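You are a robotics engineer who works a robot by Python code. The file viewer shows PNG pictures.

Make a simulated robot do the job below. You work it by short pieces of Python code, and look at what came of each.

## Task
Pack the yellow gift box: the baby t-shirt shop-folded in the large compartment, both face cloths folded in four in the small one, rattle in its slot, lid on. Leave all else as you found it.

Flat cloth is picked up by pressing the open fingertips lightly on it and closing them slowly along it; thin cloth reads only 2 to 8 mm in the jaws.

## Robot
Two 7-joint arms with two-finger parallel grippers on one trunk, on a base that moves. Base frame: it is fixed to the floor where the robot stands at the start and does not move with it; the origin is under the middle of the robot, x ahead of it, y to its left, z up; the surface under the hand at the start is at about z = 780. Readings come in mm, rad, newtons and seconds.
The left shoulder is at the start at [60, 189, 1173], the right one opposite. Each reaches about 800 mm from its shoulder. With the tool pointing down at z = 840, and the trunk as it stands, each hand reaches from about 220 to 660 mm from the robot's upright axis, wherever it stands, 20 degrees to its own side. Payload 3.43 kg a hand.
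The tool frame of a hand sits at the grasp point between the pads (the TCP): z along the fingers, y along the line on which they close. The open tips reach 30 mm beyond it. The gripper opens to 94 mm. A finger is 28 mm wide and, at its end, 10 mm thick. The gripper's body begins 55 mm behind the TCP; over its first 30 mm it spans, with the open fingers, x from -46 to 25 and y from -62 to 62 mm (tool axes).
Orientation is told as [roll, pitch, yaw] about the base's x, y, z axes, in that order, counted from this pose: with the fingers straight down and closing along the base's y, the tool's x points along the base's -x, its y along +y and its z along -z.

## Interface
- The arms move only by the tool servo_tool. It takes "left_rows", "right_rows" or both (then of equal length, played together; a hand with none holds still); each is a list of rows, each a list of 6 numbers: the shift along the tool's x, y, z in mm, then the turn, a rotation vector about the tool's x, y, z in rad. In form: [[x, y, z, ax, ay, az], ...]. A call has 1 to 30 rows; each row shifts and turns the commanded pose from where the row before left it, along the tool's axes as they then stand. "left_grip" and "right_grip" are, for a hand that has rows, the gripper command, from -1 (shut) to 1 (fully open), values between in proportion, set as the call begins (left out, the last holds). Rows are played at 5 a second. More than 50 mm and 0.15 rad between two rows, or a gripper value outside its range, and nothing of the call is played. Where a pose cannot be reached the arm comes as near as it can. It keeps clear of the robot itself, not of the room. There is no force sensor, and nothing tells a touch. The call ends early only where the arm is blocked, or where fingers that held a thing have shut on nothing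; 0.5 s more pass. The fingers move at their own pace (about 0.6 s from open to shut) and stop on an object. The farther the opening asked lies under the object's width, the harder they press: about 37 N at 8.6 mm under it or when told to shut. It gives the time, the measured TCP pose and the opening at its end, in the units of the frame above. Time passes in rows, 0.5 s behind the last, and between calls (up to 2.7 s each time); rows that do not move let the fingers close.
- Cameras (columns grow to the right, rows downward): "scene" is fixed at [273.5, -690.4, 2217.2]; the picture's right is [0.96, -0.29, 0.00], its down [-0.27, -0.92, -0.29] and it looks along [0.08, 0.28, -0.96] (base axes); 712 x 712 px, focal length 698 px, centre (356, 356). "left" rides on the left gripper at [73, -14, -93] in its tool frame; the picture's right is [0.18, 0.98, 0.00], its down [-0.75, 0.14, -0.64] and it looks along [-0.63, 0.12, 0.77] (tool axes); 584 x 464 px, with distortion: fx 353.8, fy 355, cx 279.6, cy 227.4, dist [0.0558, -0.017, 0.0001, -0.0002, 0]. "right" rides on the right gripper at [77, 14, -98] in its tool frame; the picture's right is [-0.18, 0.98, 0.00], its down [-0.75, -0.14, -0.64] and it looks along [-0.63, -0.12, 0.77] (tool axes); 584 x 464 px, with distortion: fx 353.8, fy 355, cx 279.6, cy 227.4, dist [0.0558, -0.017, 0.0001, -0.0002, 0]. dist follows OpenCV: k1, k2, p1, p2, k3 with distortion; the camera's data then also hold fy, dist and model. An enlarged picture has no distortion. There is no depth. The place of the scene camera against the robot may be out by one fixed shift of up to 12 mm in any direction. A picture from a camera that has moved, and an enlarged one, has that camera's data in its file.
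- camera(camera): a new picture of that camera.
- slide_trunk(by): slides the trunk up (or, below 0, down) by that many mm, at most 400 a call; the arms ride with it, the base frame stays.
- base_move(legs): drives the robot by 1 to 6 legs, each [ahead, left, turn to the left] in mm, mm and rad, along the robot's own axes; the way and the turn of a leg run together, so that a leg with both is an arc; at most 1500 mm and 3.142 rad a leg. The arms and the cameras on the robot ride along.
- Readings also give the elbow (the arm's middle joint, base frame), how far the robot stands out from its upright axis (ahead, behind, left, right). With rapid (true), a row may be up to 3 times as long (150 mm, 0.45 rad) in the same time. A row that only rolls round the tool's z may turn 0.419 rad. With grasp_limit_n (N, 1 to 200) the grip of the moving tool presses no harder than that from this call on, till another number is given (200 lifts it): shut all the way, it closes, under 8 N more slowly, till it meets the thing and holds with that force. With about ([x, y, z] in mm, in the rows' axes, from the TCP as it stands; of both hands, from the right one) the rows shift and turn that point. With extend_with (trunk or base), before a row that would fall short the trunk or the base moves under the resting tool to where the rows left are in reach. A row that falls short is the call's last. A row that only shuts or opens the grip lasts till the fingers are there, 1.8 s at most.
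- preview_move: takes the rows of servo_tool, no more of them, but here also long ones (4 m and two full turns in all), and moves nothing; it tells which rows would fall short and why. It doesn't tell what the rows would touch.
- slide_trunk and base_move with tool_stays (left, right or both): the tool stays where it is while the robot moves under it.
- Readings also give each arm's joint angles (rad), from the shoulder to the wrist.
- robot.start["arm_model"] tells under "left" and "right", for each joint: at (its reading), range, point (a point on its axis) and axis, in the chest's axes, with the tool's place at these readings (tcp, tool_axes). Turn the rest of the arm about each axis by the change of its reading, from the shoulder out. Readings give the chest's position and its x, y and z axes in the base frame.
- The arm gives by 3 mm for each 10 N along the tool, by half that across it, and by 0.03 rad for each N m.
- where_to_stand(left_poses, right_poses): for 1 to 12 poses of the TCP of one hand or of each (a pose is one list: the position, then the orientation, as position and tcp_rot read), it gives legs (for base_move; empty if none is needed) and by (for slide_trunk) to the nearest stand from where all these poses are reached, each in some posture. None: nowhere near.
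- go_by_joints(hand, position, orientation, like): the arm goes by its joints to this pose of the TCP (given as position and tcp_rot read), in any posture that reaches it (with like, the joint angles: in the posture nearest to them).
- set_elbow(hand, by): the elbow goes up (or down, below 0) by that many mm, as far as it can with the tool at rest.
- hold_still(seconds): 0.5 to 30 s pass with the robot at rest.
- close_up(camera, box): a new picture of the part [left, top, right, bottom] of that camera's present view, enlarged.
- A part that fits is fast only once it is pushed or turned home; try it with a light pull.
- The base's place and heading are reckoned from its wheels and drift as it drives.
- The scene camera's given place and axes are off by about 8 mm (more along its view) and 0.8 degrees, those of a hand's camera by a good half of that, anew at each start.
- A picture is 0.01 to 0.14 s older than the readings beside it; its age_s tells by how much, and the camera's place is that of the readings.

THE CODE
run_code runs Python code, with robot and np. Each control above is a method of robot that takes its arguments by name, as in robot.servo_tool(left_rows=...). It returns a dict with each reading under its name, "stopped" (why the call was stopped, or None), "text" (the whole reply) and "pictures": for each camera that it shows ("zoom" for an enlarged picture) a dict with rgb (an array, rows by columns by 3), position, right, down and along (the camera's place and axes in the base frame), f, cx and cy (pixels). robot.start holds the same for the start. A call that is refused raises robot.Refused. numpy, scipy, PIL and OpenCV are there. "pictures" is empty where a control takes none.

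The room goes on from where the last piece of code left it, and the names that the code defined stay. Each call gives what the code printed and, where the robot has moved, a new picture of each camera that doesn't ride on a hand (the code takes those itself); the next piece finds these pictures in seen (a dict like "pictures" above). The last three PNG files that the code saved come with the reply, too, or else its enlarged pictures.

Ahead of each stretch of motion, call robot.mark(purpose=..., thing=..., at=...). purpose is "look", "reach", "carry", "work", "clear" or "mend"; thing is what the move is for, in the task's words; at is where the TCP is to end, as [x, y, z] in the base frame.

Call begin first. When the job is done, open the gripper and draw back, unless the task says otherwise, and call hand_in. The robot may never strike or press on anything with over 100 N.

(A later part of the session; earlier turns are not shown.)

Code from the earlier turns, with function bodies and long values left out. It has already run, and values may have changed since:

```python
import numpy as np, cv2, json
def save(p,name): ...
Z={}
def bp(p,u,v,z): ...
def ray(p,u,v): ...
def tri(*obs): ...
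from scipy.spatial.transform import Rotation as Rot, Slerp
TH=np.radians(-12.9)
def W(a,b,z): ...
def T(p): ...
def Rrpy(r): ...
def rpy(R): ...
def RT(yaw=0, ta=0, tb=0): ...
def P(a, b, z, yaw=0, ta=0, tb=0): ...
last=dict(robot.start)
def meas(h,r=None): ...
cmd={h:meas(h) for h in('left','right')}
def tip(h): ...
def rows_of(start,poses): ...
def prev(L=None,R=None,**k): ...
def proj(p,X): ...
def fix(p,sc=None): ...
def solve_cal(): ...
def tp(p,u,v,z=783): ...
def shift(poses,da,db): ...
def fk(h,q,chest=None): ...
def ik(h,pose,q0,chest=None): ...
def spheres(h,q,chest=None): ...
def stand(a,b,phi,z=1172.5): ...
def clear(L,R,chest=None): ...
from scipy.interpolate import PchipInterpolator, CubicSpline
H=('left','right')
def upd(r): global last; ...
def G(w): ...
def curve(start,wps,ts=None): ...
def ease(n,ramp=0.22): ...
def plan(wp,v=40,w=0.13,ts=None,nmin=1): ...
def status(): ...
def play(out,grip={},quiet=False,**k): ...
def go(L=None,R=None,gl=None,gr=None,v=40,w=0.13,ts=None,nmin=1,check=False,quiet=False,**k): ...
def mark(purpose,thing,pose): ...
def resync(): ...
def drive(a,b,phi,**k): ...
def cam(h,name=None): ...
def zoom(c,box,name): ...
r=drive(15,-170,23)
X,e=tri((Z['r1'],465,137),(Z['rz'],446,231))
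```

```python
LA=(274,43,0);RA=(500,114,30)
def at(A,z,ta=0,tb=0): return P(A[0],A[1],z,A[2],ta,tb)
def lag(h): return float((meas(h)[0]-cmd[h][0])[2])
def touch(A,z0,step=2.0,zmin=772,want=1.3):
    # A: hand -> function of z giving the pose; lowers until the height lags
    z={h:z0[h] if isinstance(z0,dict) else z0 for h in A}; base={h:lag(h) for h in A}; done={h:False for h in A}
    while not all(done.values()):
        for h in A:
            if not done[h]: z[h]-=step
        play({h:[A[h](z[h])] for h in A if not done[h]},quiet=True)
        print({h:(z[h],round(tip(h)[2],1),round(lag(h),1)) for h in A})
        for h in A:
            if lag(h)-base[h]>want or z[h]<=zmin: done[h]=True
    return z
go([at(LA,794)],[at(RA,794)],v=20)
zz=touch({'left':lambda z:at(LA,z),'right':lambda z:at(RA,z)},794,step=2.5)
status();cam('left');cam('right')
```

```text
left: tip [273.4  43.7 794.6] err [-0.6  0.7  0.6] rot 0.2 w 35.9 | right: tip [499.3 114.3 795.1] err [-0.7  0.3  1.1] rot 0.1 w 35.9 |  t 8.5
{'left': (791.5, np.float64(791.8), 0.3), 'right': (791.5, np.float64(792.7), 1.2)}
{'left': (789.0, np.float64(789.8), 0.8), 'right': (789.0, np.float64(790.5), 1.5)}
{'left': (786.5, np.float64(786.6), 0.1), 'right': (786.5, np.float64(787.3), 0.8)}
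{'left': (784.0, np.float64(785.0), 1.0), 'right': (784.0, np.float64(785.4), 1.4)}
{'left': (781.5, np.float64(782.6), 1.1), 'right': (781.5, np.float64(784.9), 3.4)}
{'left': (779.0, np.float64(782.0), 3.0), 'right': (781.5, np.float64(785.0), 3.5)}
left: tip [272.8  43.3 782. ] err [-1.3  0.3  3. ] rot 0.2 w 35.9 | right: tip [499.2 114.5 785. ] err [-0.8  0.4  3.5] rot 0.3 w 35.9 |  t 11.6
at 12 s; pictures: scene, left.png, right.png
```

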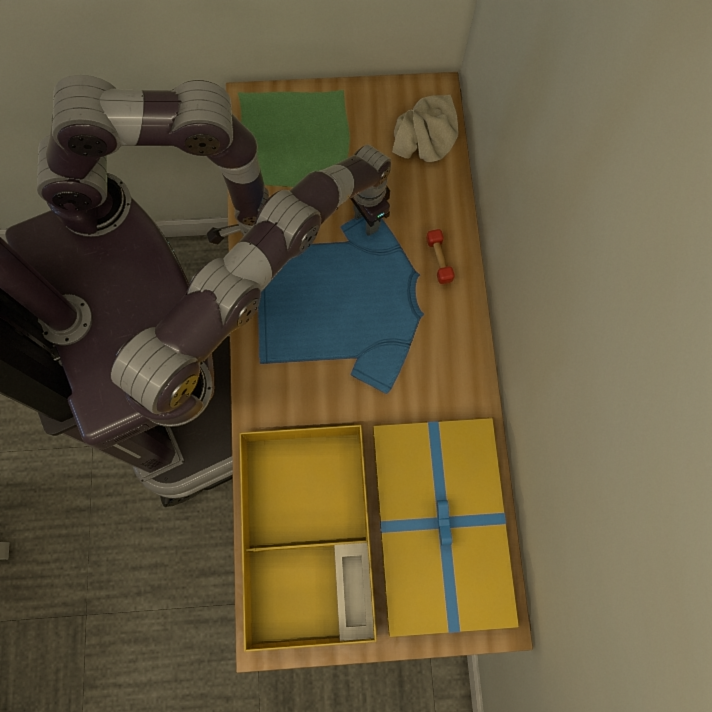

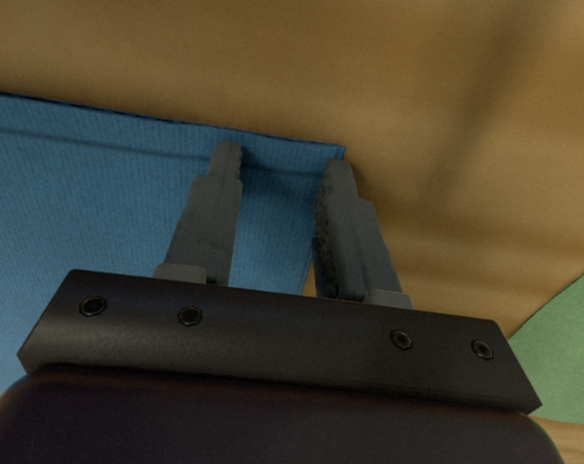

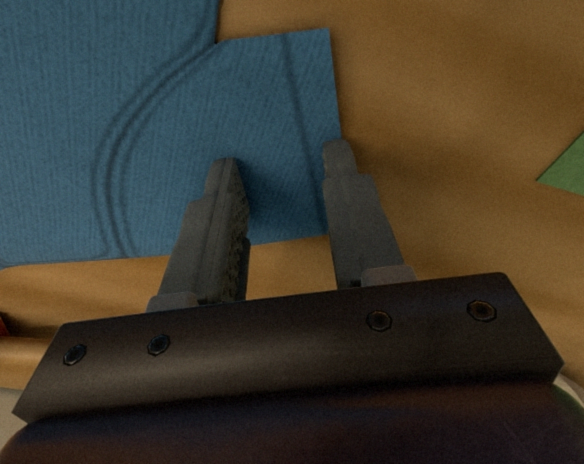

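```python
def pinch(dirs,widths=(26,15,0),lim=30,drift=4.7):
    # dirs: hand -> unit vector (table frame) along which the hand drifts while the fingers close
    for w_ in widths:
        out={h:[(cmd[h][0]+W(*(np.r_[dirs[h],0]*drift*s)),cmd[h][1]) for s in (0.5,1)] for h in dirs}
        play(out,{h:w_ for h in dirs},grasp_limit_n=lim)
pinch({'left':(0,-1),'right':(0.5,-0.866)})
cam('left');cam('right')
```

```text
left: tip [273.2  39.5 781.8] err [-0.8  1.3  2.8] rot 0.2 w 24.6 | right: tip [501.9 111.3 784.8] err [-0.5  1.2  3.3] rot 0.4 w 25.0 |  t 12.2
left: tip [273.2  35.  781.9] err [-0.9  1.4  2.9] rot 0.2 w 13.3 | right: tip [503.8 107.2 785. ] err [-1.   1.2  3.5] rot 0.3 w 14.0 |  t 12.9
left: tip [273.5  29.8 781.9] err [-0.6  0.9  2.9] rot 0.3 w 3.1 | right: tip [506.1 103.3 784.9] err [-0.9  1.4  3.4] rot 0.3 w 3.5 |  t 13.8
at 14 s; pictures: scene, left.png, right.png
```

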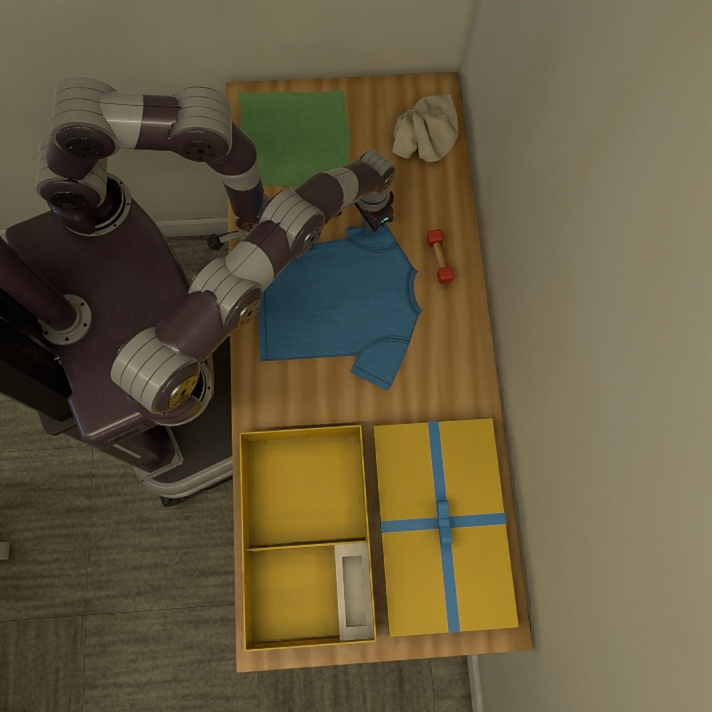

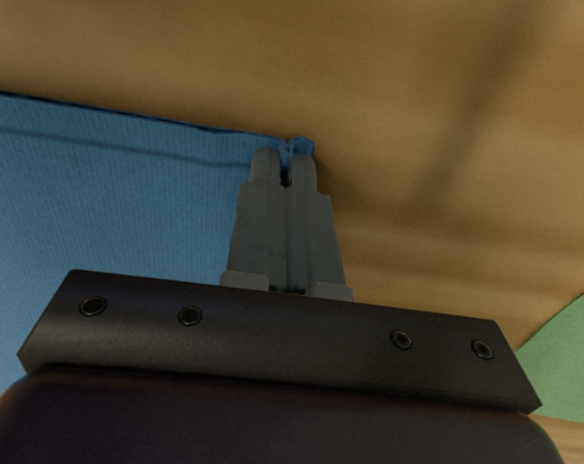

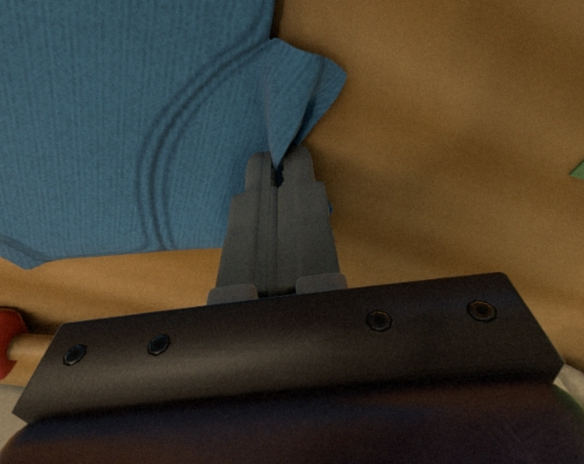

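```python
p=zoom('scene',[240,190,480,410],'shirt2')
Lw=[P(274,21,812,0,8),P(274,2,824,0,22),P(274,-14,800,0,38)]
Rw=[P(507,70,843,20,8),P(507,5,868,-5,22),P(507,-78,803,-30,35)]
go(Lw,Rw,v=26,w=0.11,ts=[0,.28,.58,1],check='only')
```

```text
19 rows every row is in reach [(36, 0, 0), (48, 0, 0), (64, 0, 0), (76, 0, 0), (80, 0, 0), (74, 0, 0), (71, 0, 0), (71, 0, 0)]
at 14 s; pictures: scene, shirt2.png
```

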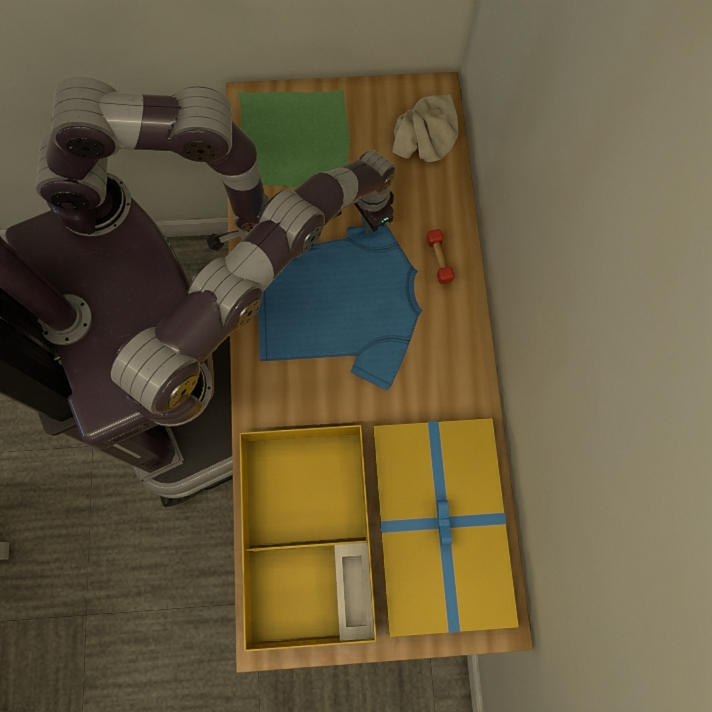

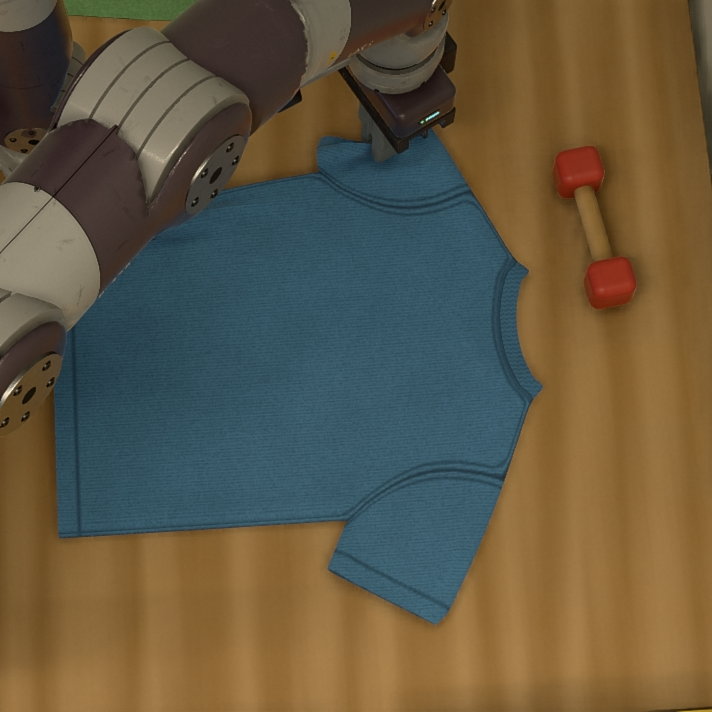

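```python
mark('work','baby t-shirt',Lw[-1])
go(Lw,Rw,v=26,w=0.11,ts=[0,.28,.58,1])
cam('left');cam('right');zoom('scene',[240,190,480,410],'shirt2')
```

```text
left: tip [272.7 -13.7 800.7] err [-1.2  0.3  0.7] rot 0.3 w 3.1 | right: tip [505.4 -77.9 804.2] err [-1.6  0.1  1.2] rot 0.2 w 3.1 |  t 18.7
at 19 s; pictures: scene, left.png, right.png, shirt2.png
```

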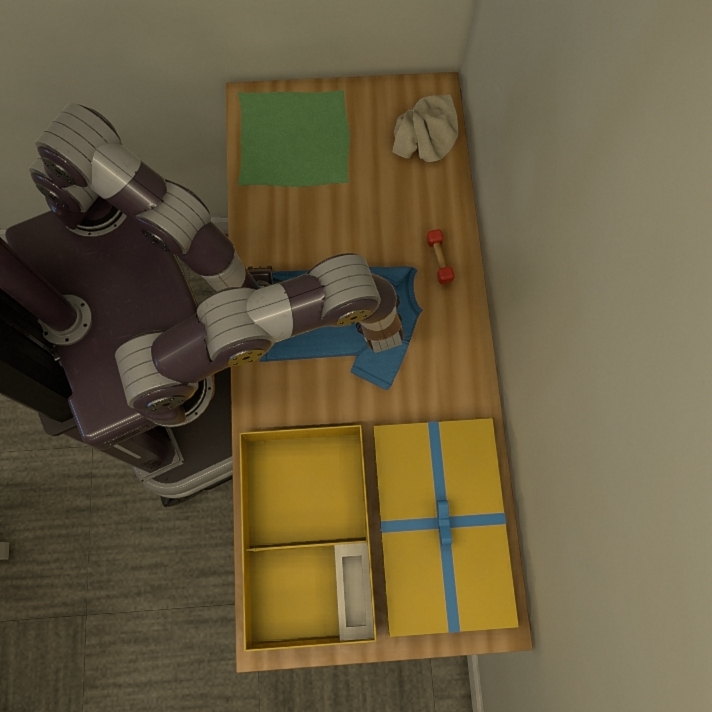

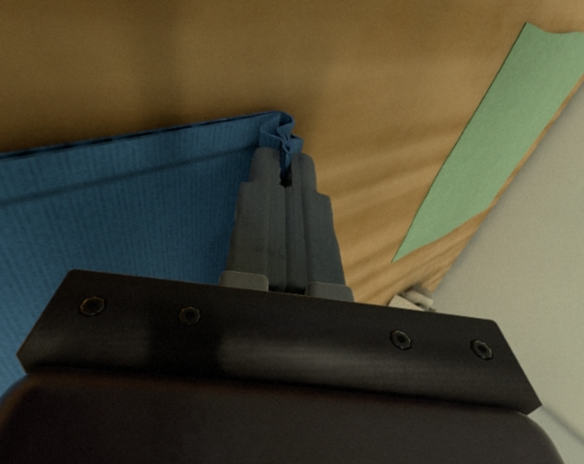

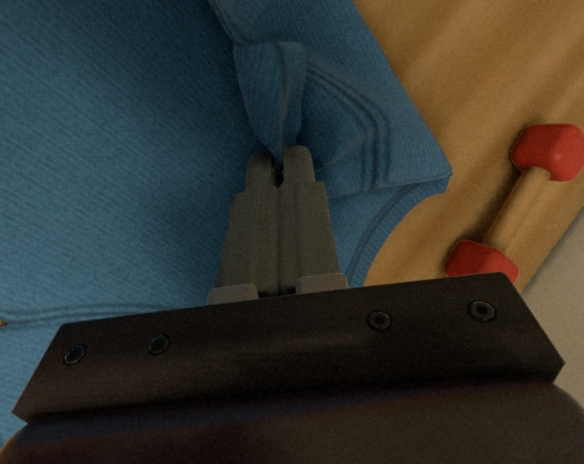

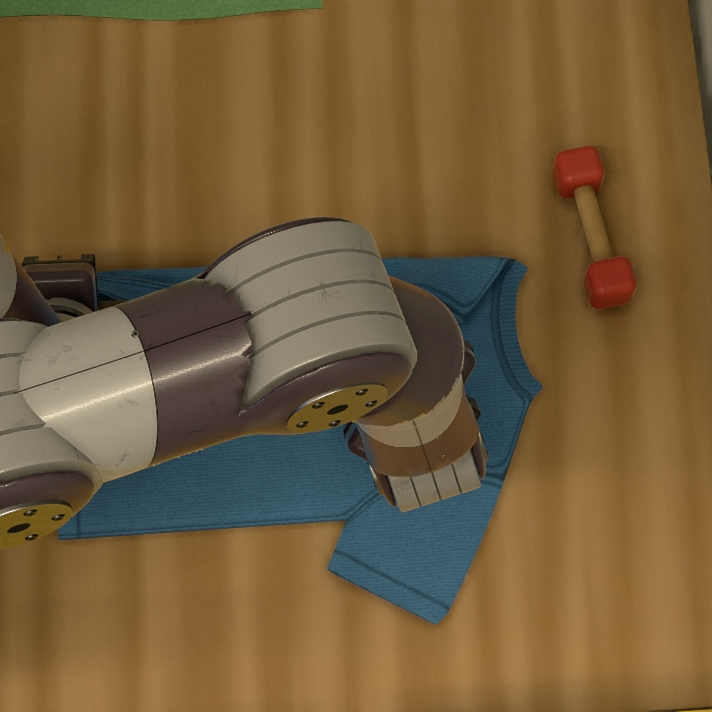

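```python
print([tp(Z['shirt2'],*uv,786) for uv in [(100,270),(200,267),(400,258),(505,257),(527,270),(542,388),(59,537),(346,519),(328,569),(440,624),(505,478)]])
mark('clear','baby t-shirt',P(274,-70,850))
play({'left':[P(274,-15,800,0,38),P(274,-20,801,0,38)],'right':[P(507,-78,803,-30,35),P(507,-82,804,-30,35)]},{'left':26,'right':26},grasp_limit_n=30)
go([P(274,-48,812,0,36),P(274,-110,850,0,12),P(274,-172,850,0,0)],[P(507,-112,816,-30,33),P(503,-170,855,-30,12),P(497,-240,850,-30,0)],gl=36,gr=36,v=30,check=True)
cam('left');cam('right');zoom('scene',[240,190,480,410],'shirt2')
```

```text
[array([289.4,   4.2, 786. ]), array([363.9,   2.1, 786. ]), array([513.5,   0.4, 786. ]), array([592. ,  -3.6, 786. ]), array([607.6, -15. , 786. ]), array([ 610.4, -109. ,  786. ]), array([ 253.8, -201.1,  786. ]), array([ 460.3, -200.3,  786. ]), array([ 445.1, -236.7,  786. ]), array([ 522. , -281.9,  786. ]), array([ 577.3, -176.4,  786. ])]
left: tip [273.2 -20.3 801.5] err [-0.7 -0.4  0.5] rot 0.3 w 26.1 | right: tip [505.6 -81.7 805. ] err [-1.4  0.3  1. ] rot 0.1 w 26.1 |  t 19.8
Traceback (most recent call last):
  File "code16", line 5, in <module>
    go([P(274,-48,812,0,36),P(274,-110,850,0,12),P(274,-172,850,0,0)],[P(507,-112,816,-30,33),P(503,-170,855,-30,12),P(497,-240,850,-30,0)],gl=36,gr=36,v=30,check=True)
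    ~~^^^^^^^^^^^^^^^^^^^^^^^^^^^^^^^^^^^^^^^^^^^^^^^^^^^^^^^^^^^^^^^^^^^^^^^^^^^^^^^^^^^^^^^^^^^^^^^^^^^^^^^^^^^^^^^^^^^^^^^^^^^^^^^^^^^^^^^^^^^^^^^^^^^^^^^^^^^^^^^^^^
  File "code9", line 61, in go
    if 'every row is in reach' not in t: raise RuntimeError(t)
                                         ^^^^^^^^^^^^^^^^^^^^^
RuntimeError: left hand would fall short: row 4, 5, 6, 7, 8 (row 4: the arm would meet the robot's body; short by 9.0 mm and 0.052 rad; the last pose is in reach with the trunk moved by 50.0 mm; with extend_with the robot looks for a place from which the rows are in reach)
at 20 s; pictures: scene
```

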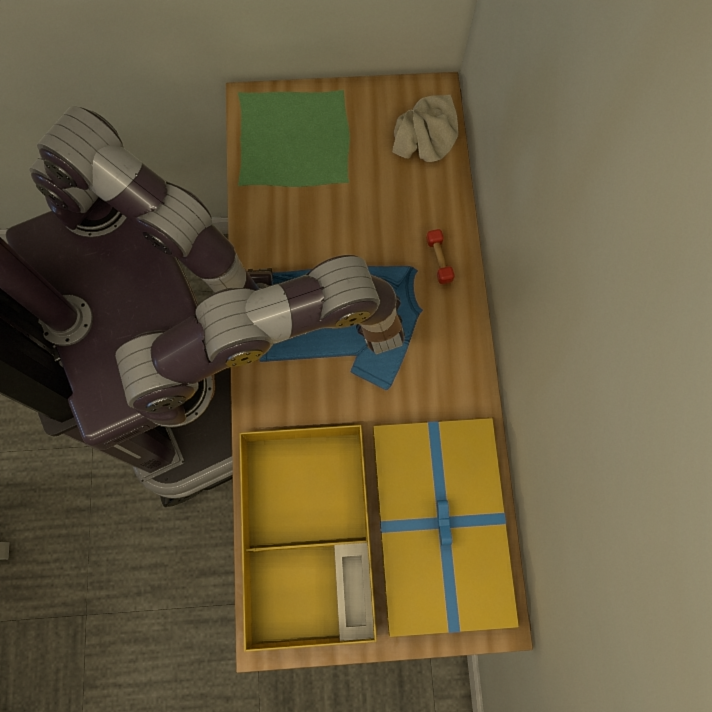

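```python
cam('left');cam('right')
Rw=[P(507,-112,816,-30,33),P(503,-170,855,-30,12),P(497,-240,850,-30,0)]
for tb in (0,8,15):
    Lw=[P(274,-46,812,0,28,tb*.7),P(274,-110,850,0,8,tb),P(274,-172,850,0,0,tb)]
    go(Lw,Rw,v=30,check='only')
print(T(RT(0,0,10)[:,2]*100), last['chest position'])
```

```text
8 rows left hand would fall short: row 5, 6, 7, 8 (row 5: the arm would meet the robot's body; short by 20.0 mm and 0.105 rad; the last pose is in reach with the trunk moved by 50.0 mm; with extend_with the robot looks for a place from which the rows are in reach) [(66, 0, 0), (76, 0, 0), (67, 0, 0), (63, 0, 0)]
9 rows left hand would fall short: row 8, 9 (row 8: the arm would meet the robot's body; short by 22.0 mm and 0.052 rad; the last pose is in reach with the trunk moved by 50.0 mm; with extend_with the robot looks for a place from which the rows are in reach) [(66, 0, 0), (76, 0, 0), (67, 0, 0), (63, 0, 0)]
9 rows every row is in reach [(66, 0, 0), (61, 0, 0), (51, 0, 0), (47, 0, 0)]
[-17.4   0.  -98.5] [-23.3, -167.0, 1169.2]
at 24 s; pictures: scene, left.png, right.png
```

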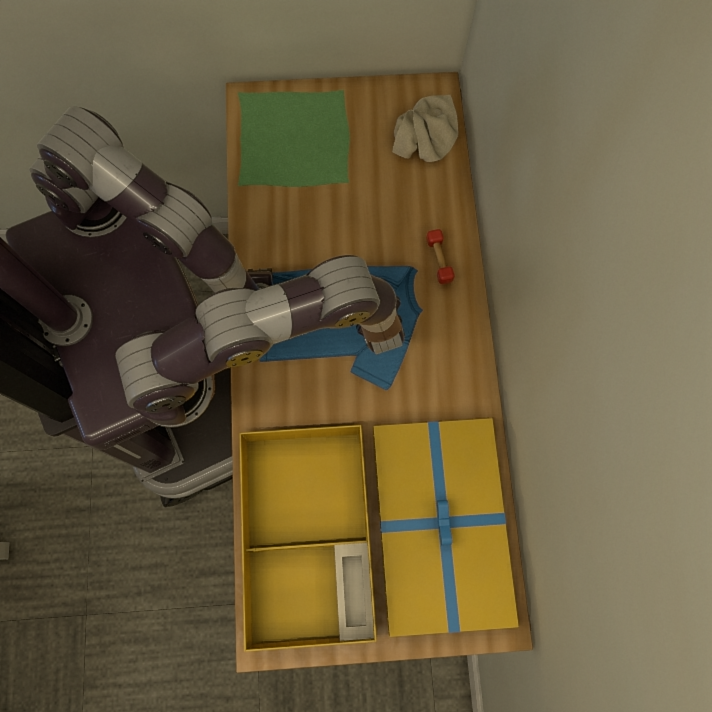

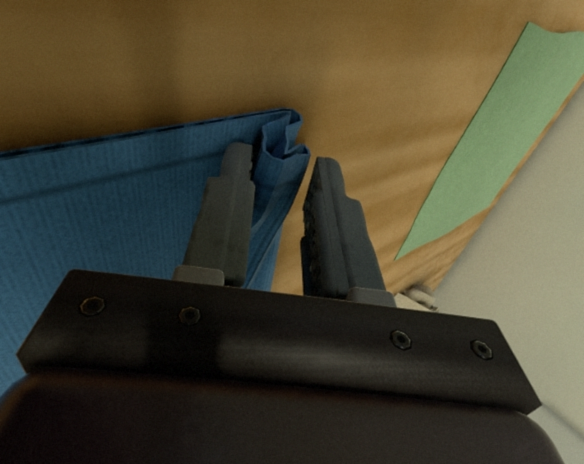

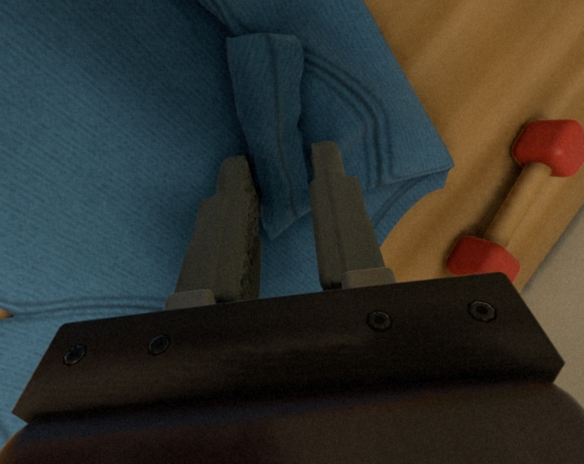

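```python
zoom('left',[200,80,380,300],'a');zoom('right',[170,10,420,260],'b')
for n in 'ab': print({k:v for k,v in Z[n].items() if k!='rgb'})
```

```text
{'position': array([ 171.3, -150.5,  890.2]), 'right': array([-0. ,  0.8,  0.6]), 'down': array([ 0.7, -0.4,  0.6]), 'along': array([ 0.7,  0.4, -0.5]), 'f': 750.4, 'cx': 270.1, 'cy': 308.8, 'age_s': 0.021}
{'position': array([ 409.4, -209.9,  939.3]), 'right': array([0.8, 0.5, 0.4]), 'down': array([ 0.4, -0.9,  0.2]), 'along': array([ 0.5, -0. , -0.9]), 'f': 666.4, 'cx': 263.4, 'cy': 400.8, 'age_s': 0.041}
at 27 s; pictures: a.png, b.png
```

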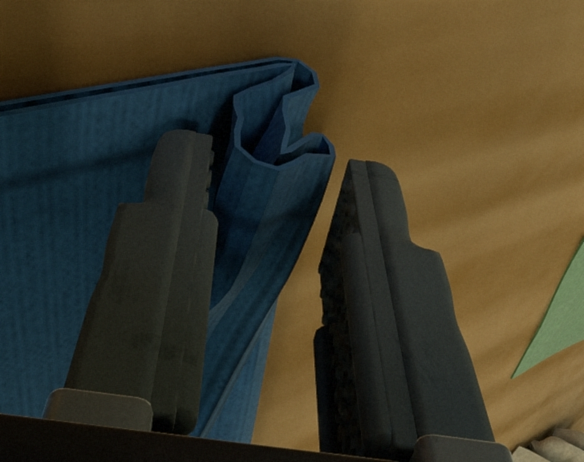

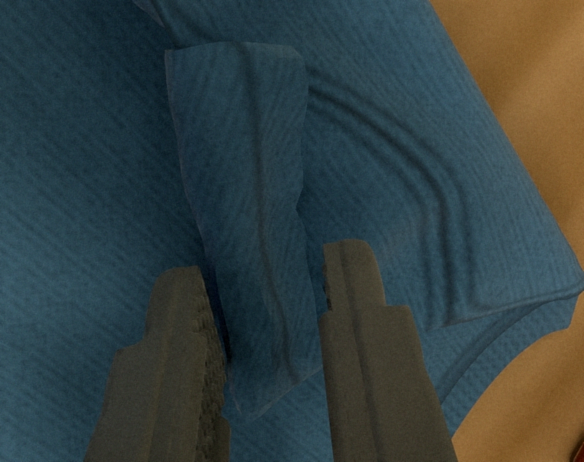

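```python
for uv,z in [((297,62),786),((318,80),792),((235,100),792),((333,155),805),((275,165),808),((240,150),803),((0,105),785)]: print('L',uv,tp(Z['a'],*uv,z))
for uv,z in [((165,52),795),((305,50),800),((240,420),795),((320,365),800),((300,205),800),((582,290),788),((430,0),786),((150,10),790)]: print('R',uv,tp(Z['b'],*uv,z))
```

```text
L (297, 62) [255.9  -6.2 786. ]
L (318, 80) [257.   -5.4 792. ]
L (235, 100) [258.5 -25.4 792. ]
L (333, 155) [265.5 -10.4 805. ]
L (275, 165) [262.5 -27.8 808. ]
L (240, 150) [261.5 -31.8 803. ]
L (0, 105) [257.  -65.9 785. ]
R (165, 52) [457.8 -57.  795. ]
R (305, 50) [477.9 -34.7 800. ]
R (240, 420) [ 525.2 -104.6  795. ]
R (320, 365) [530.4 -81.6 800. ]
R (300, 205) [499.6 -58.5 800. ]
R (582, 290) [597.8  -0.1 788. ]
R (430, 0) [496.9   8.9 786. ]
R (150, 10) [450.8 -51.6 790. ]
at 27 s; pictures: none, as the robot has not moved
```

```python
Lw=[P(272,-18,801,0,12,6),P(270,-20,790,0,0,9),P(270,-80,789,0,0,12),P(274,-130,835,0,0,15),P(274,-172,845,0,0,15)]
Rw=[P(497,-74,806,-30,10),P(493,-72,792,-30,0),P(476,-155,791,-30,0),P(488,-205,840,-30,0),P(497,-242,850,-30,0)]
ts=[0,.24,.38,.68,.87,1]
go(Lw,Rw,ts=ts,v=24,check='only')
mark('work','baby t-shirt',Lw[2])
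go(Lw,Rw,ts=ts,v=24,gl=42,gr=42,check=True)
cam('left');cam('right');zoom('scene',[240,190,480,410],'shirt2')
```

```text
22 rows every row is in reach [(65, 0, 0), (76, 0, 0), (66, 0, 0), (55, 0, 0), (39, 0, 0), (39, 0, 0), (42, 0, 0), (47, 0, 0), (47, 0, 0)]
left: tip [ 272.5 -171.7  845.7] err [-1.4  0.2  0.7] rot 0.1 w 42.1 | right: tip [ 495.7 -242.2  850.7] err [-1.3 -0.2  0.7] rot 0.3 w 42.1 |  t 31.3
at 31 s; pictures: scene, left.png, right.png, shirt2.png
```

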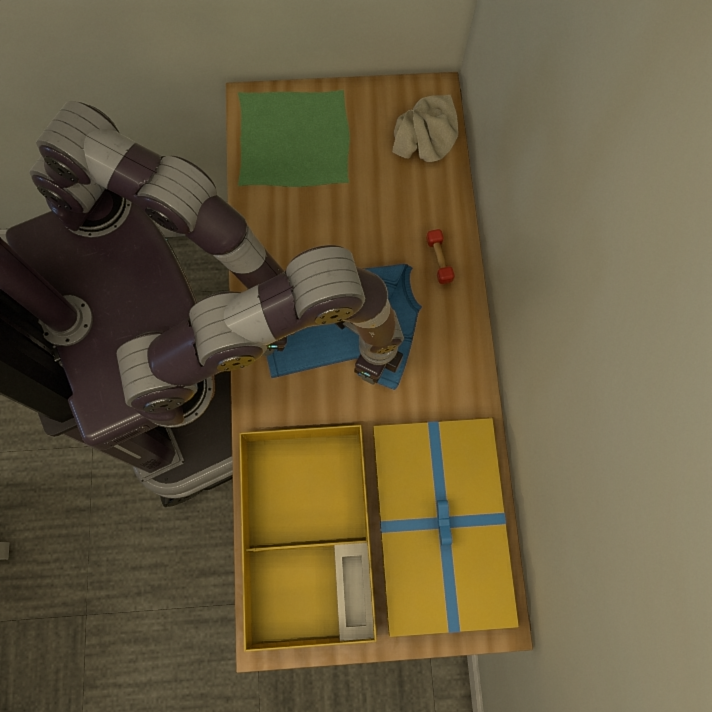

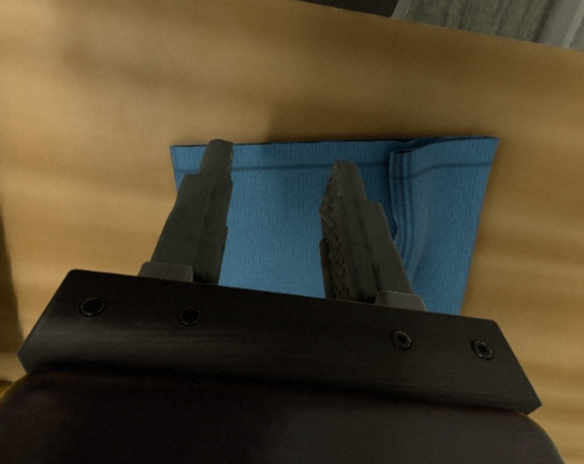

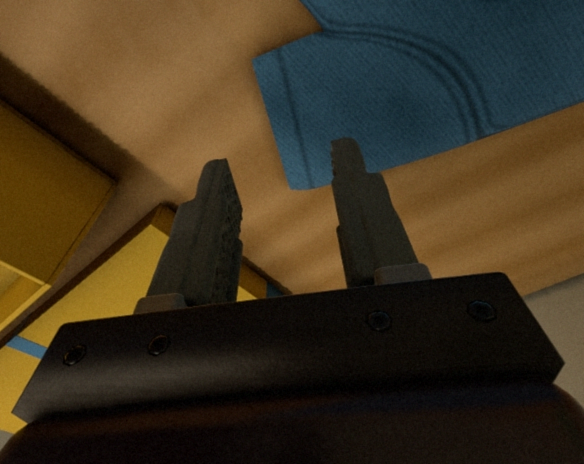

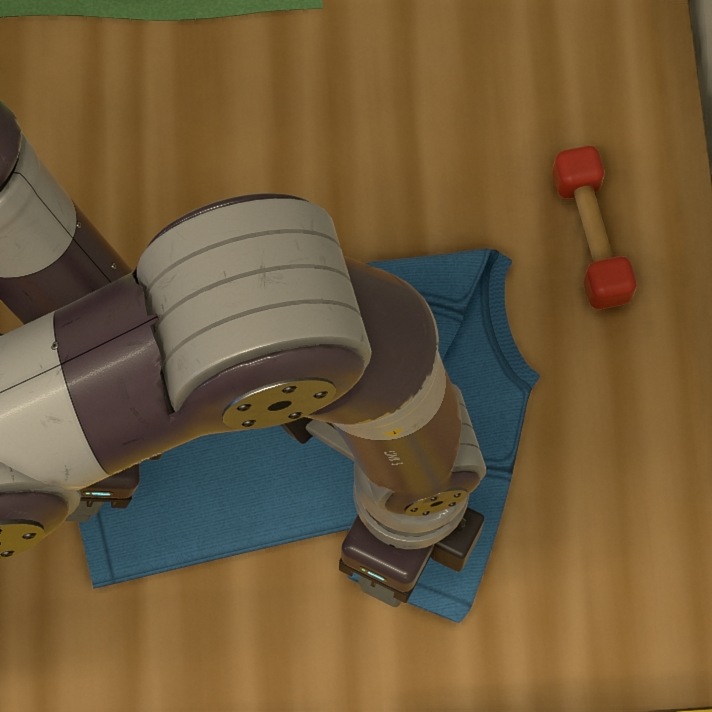

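```python
Z['l3']=Z['left'];Z['r3']=Z['right']
for uv in [(171,145),(500,138),(463,310),(392,152),(395,235),(178,190)]: print('L',uv,tp(Z['left'],*uv,785))
for uv in [(253,58),(291,189),(322,33),(303,0),(480,140),(584,101)]: print('R',uv,tp(Z['right'],*uv,788))
for uv in [(94,587),(350,530),(460,624),(513,470),(540,377),(512,260),(490,249),(372,261)]: print('S',uv,tp(Z['shirt2'],*uv,785))
zoom('left',[330,110,520,320],'a')
```

```text
L (171, 145) [ 284.4 -228.1  785. ]
L (500, 138) [250.7 -47.9 785. ]
L (463, 310) [367.5 -20.9 785. ]
L (392, 152) [ 267.8 -105.7  785. ]
L (395, 235) [318.1 -87.2 785. ]
L (178, 190) [ 309.7 -223.   785. ]
R (253, 58) [ 465.2 -234.3  788. ]
R (291, 189) [ 537.7 -269.2  788. ]
R (322, 33) [ 478.7 -201.8  788. ]
R (303, 0) [ 462.5 -200.7  788. ]
R (480, 140) [ 582.5 -165.7  788. ]
R (584, 101) [ 595.8 -117.   788. ]
S (94, 587) [ 277.7 -239.4  785. ]
S (350, 530) [ 462.7 -208.4  785. ]
S (460, 624) [ 536.3 -282.5  785. ]
S (513, 470) [ 583.8 -170.4  785. ]
S (540, 377) [ 609.8 -100.   785. ]
S (512, 260) [597.2  -5.9 785. ]
S (490, 249) [581.5   4.  785. ]
S (372, 261) [492.5  -0.4 785. ]
at 31 s; pictures: a.png
```

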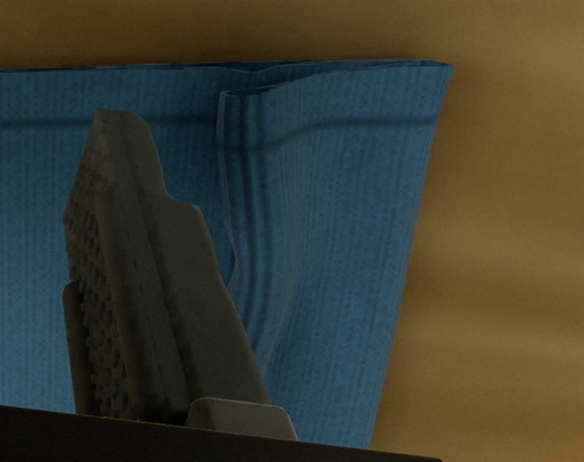

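```python
def seq_check(segs,**k):
    # preview a chain of moves from the present pose without moving
    sv=dict(cmd); allp={h:[] for h in H}
    for L,R in segs:
        wp={h:x for h,x in zip(H,(L,R)) if x}; out=plan(wp,60,0.3); n=len(next(iter(out.values())))
        for h in H:
            allp[h]+=out[h] if h in out else [cmd[h]]*n
            cmd[h]=allp[h][-1]
    cmd.update(sv); n=len(allp['left']); ii=np.unique(np.round(np.linspace(0,n-1,min(n,30))).astype(int))
    print(len(ii),prev([allp['left'][i] for i in ii],[allp['right'][i] for i in ii]))
    print([c[0] for c in clear([allp['left'][i] for i in ii],[allp['right'][i] for i in ii])])
LA=(302,-206,8.5);RA=(513,-236,-25.6)
for tb in (0,5):
  seq_check([([at(LA,783,0,tb)],[at(RA,785)]),
   ([P(299,-186,812,8.5,-5,tb),P(296,-163,822,8.5,-14,tb),P(293,-140,797,8.5,-22,tb)],[P(515,-193,842,-15,-5),P(506,-134,868,10,-12),P(495,-58,806,42,-18)]),
   ([P(288,-100,796,8.5,-10,tb)],[P(485,-15,803,42,-8)])])
```

```text
9 every row is in reach
[42, 27, 29, 33, 47, 57, 56, 52, 32]
9 every row is in reach
[43, 29, 31, 33, 41, 44, 39, 34, 19]
at 31 s; pictures: scene
```

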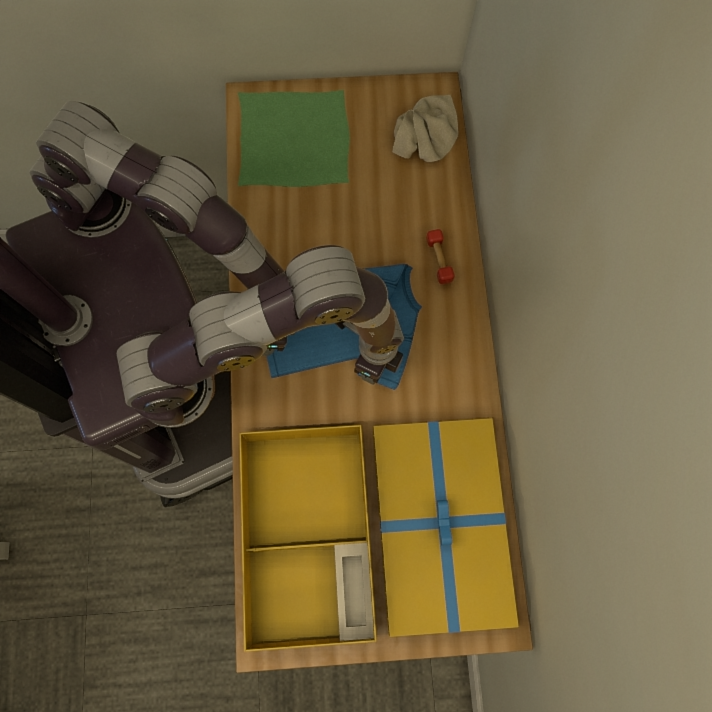

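```python
mark('reach','baby t-shirt',at(LA,783))
go([P(298,-202,812,8.5,0,3),at(LA,786)],[at(RA,815),at(RA,789)],gl=28,gr=28,v=22,check=True)
go([at(LA,780)],[at(RA,782.5)],nmin=2)
cam('left');cam('right')
```

```text
Traceback (most recent call last):
  File "code23", line 3, in <module>
    go([P(298,-202,812,8.5,0,3),at(LA,786)],[at(RA,815),at(RA,789)],gl=28,gr=28,v=22,check=True)
    ~~^^^^^^^^^^^^^^^^^^^^^^^^^^^^^^^^^^^^^^^^^^^^^^^^^^^^^^^^^^^^^^^^^^^^^^^^^^^^^^^^^^^^^^^^^^
  File "code9", line 61, in go
    if 'every row is in reach' not in t: raise RuntimeError(t)
                                         ^^^^^^^^^^^^^^^^^^^^^
RuntimeError: left hand would fall short: row 2, 3, 4 (row 2: the arm would meet the robot's body; short by 11.0 mm and 0.052 rad; another posture of the arm reaches the last pose; with extend_with the robot looks for a place from which the rows are in reach)
at 31 s; pictures: scene
```

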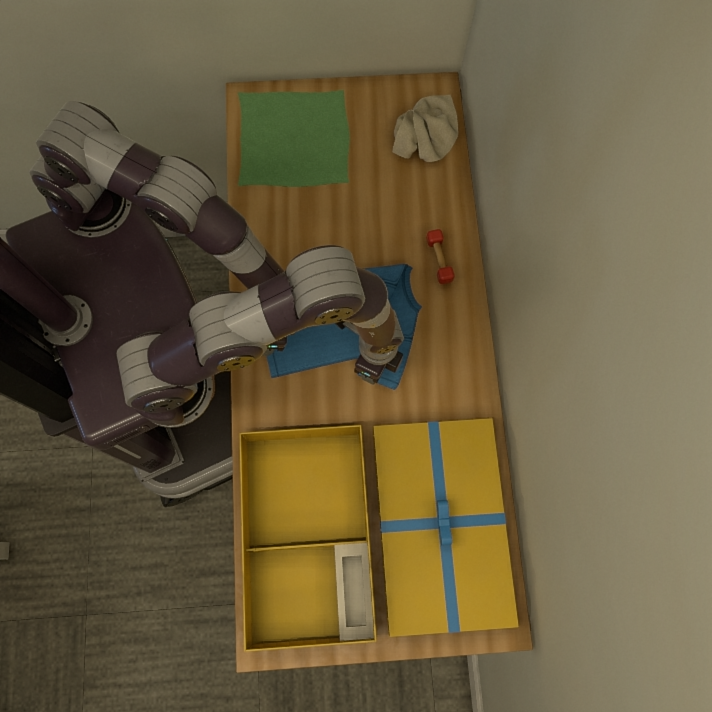

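```python
for mid,tb in [(12,0),(14,0),(12,4),(14,6),(15,8)]:
    print(mid,tb,end=' ');go([P(298,-202,808,8.5,0,mid),at(LA,786,0,tb)],[at(RA,815),at(RA,789)],v=22,check='only')
```

```text
12 0 6 rows every row is in reach [(45, 0, 0), (33, 0, 0), (27, 0, 0)]
14 0 6 rows every row is in reach [(44, 0, 0), (34, 0, 0), (27, 0, 0)]
12 4 5 rows every row is in reach [(45, 0, 0), (31, 0, 0), (28, 0, 0)]
14 6 5 rows every row is in reach [(44, 0, 0), (32, 0, 0), (30, 0, 0)]
15 8 5 rows every row is in reach [(43, 0, 0), (33, 0, 0), (31, 0, 0)]
at 31 s; pictures: scene
```

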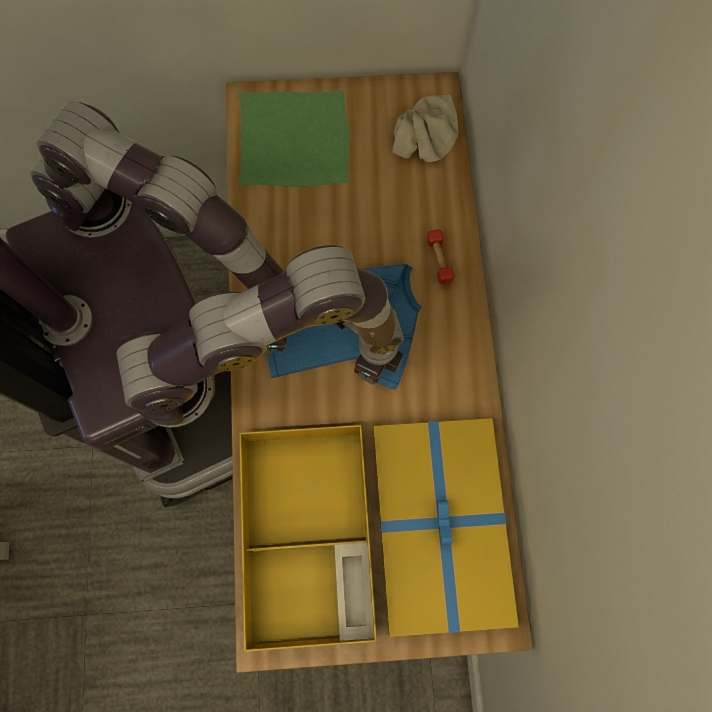

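```python
def lean_about(A,z,deg):
    # lean about the closing line so that both tips stay level
    ax=np.array([-np.sin(np.radians(A[2])),np.cos(np.radians(A[2]))])*deg
    return P(A[0],A[1],z,A[2],ax[0],ax[1])
go([P(298,-202,808,8.5,0,12),lean_about(LA,787,3)],[at(RA,815),at(RA,790)],gl=28,gr=28,v=22,check=True)
go([lean_about(LA,780.5,3)],[at(RA,782.5)],nmin=2)
cam('left');cam('right')
```

```text
left: tip [ 300.4 -205.4  787. ] err [-1.6  0.5  0. ] rot 0.3 w 28.1 | right: tip [ 511.3 -236.3  790.7] err [-1.8 -0.1  0.7] rot 0.4 w 28.1 |  t 32.8
left: tip [ 300.9 -206.1  782. ] err [-1.1 -0.2  1.5] rot 0.3 w 28.1 | right: tip [ 511.8 -236.   784.1] err [-1.3  0.1  1.6] rot 0.4 w 28.1 |  t 33.8
at 34 s; pictures: scene, left.png, right.png
```

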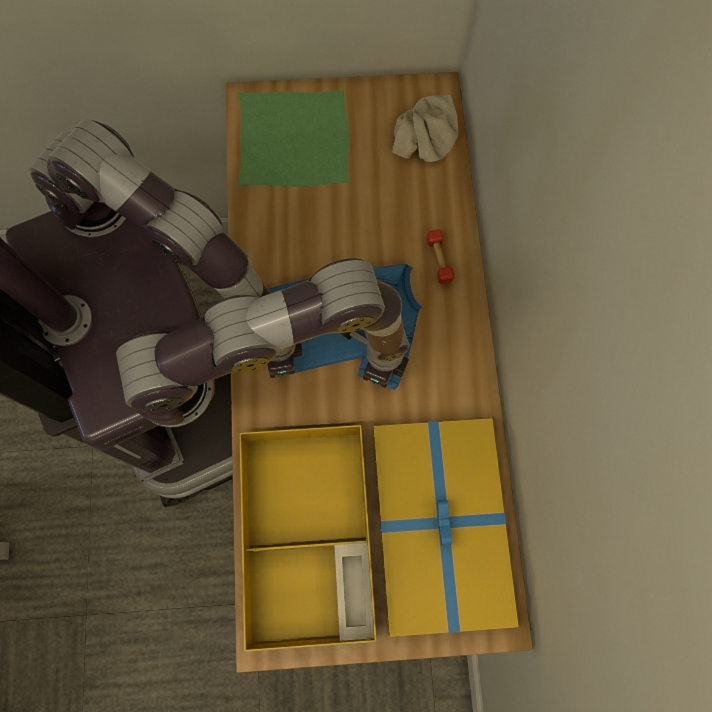

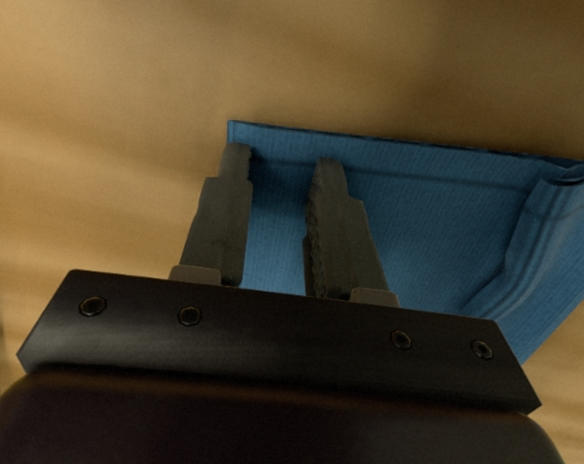

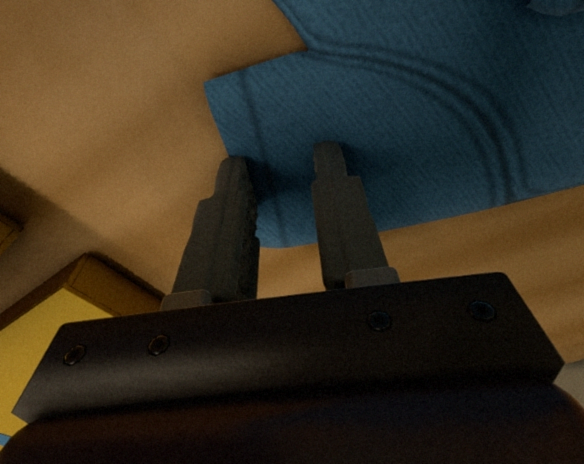

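```python
for h in H: pass
play({'left':[lean_about(LA,779.5,3)],'right':[at(RA,781.3)]})
pinch({'left':(-0.148,0.989),'right':(0.432,0.902)},widths=(16,0),drift=5.8)
cam('left');cam('right')
Lw=[P(299,-186,808,8.5,-6,8),P(296,-163,818,8.5,-14,8),P(293,-140,797,8.5,-22,5)]
Rw=[P(515,-193,842,-15,-5),P(506,-134,866,10,-12),P(495,-58,807,42,-18)]
go(Lw,Rw,v=26,w=0.12,ts=[0,.28,.58,1],check='only')
```

```text
left: tip [ 300.8 -205.9  781.8] err [-1.2 -0.   2.3] rot 0.3 w 28.1 | right: tip [ 511.7 -235.8  783.8] err [-1.4  0.3  2.5] rot 0.4 w 28.1 |  t 34.3
left: tip [ 301.1 -200.1  781.9] err [-0.2  0.   2.4] rot 0.4 w 15.2 | right: tip [ 513.1 -230.9  784. ] err [-2.4 -0.   2.7] rot 0.4 w 16.0 |  t 35.3
left: tip [ 299.9 -195.2  782. ] err [-0.4 -0.7  2.5] rot 0.2 w 3.9 | right: tip [ 515.9 -225.7  783.9] err [-2.  -0.2  2.6] rot 0.2 w 3.5 |  t 36.2
16 rows every row is in reach [(34, 0, 0), (41, 0, 0), (42, 0, 0), (35, 0, 0), (41, 0, 0), (33, 0, 0), (33, 0, 0)]
at 36 s; pictures: scene, left.png, right.png
```

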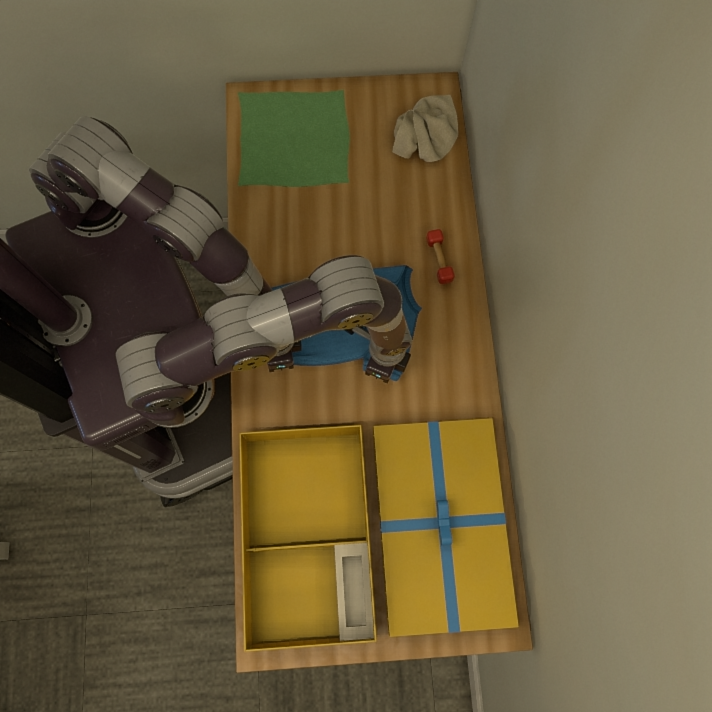

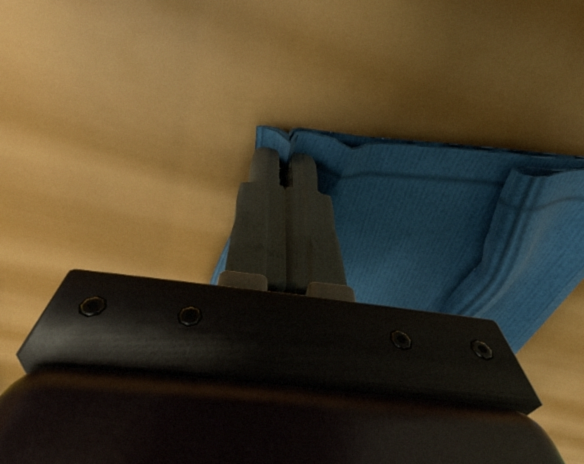

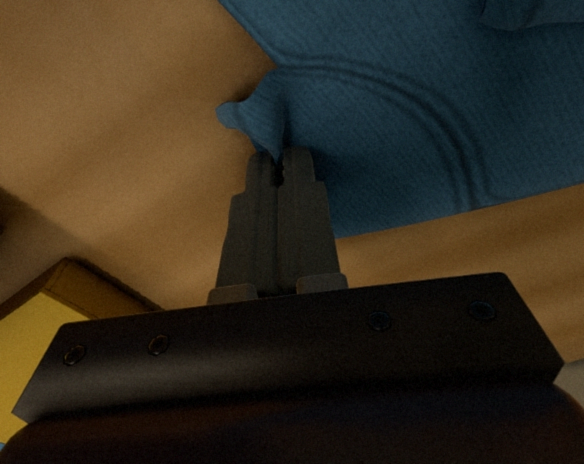

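```python
Lw[-1]=P(292,-134,797,8.5,-22,5)
mark('work','baby t-shirt',Lw[-1])
go(Lw,Rw,v=26,w=0.12,ts=[0,.28,.58,1],check=True)
cam('left');cam('right');zoom('scene',[240,190,480,410],'shirt2')
```

```text
left: tip [ 290.5 -133.1  797.6] err [-1.4  0.8  0.6] rot 0.1 w 3.5 | right: tip [493.1 -56.9 808.1] err [-1.9  1.1  1.1] rot 0.1 w 3.5 |  t 39.9
at 40 s; pictures: scene, left.png, right.png, shirt2.png
```

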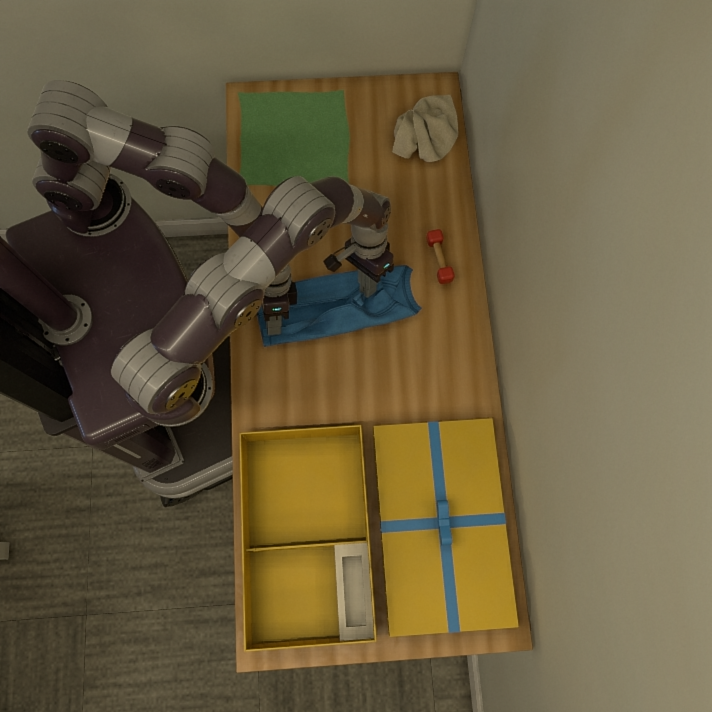

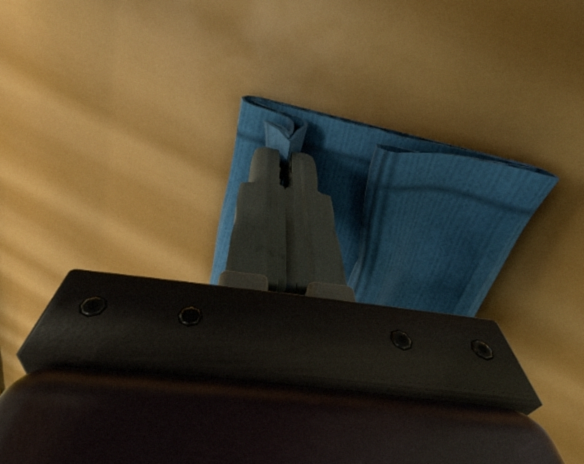

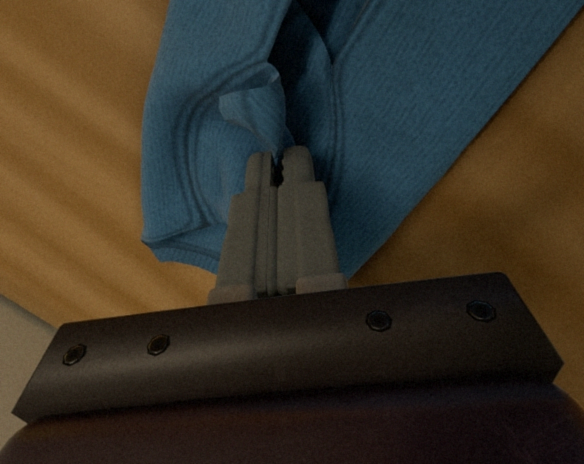

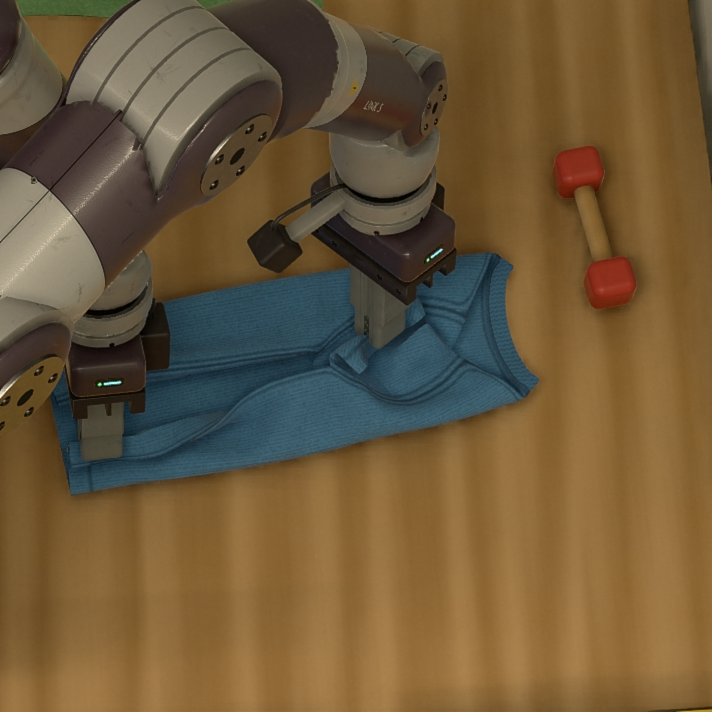

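```python
go([P(292,-136,795,8.5,-8,5)],[P(495,-60,804,38,-8)],gl=34,gr=34,nmin=3,check=True)
cam('left');cam('right');zoom('scene',[240,230,440,370],'shirt2')
```

```text
left: tip [ 290.8 -135.4  795.8] err [-1.2  0.6  0.8] rot 0.1 w 33.5 | right: tip [493.1 -59.3 805.5] err [-1.8  0.6  1.5] rot 0.3 w 33.5 |  t 41.2
at 41 s; pictures: scene, left.png, right.png, shirt2.png
```

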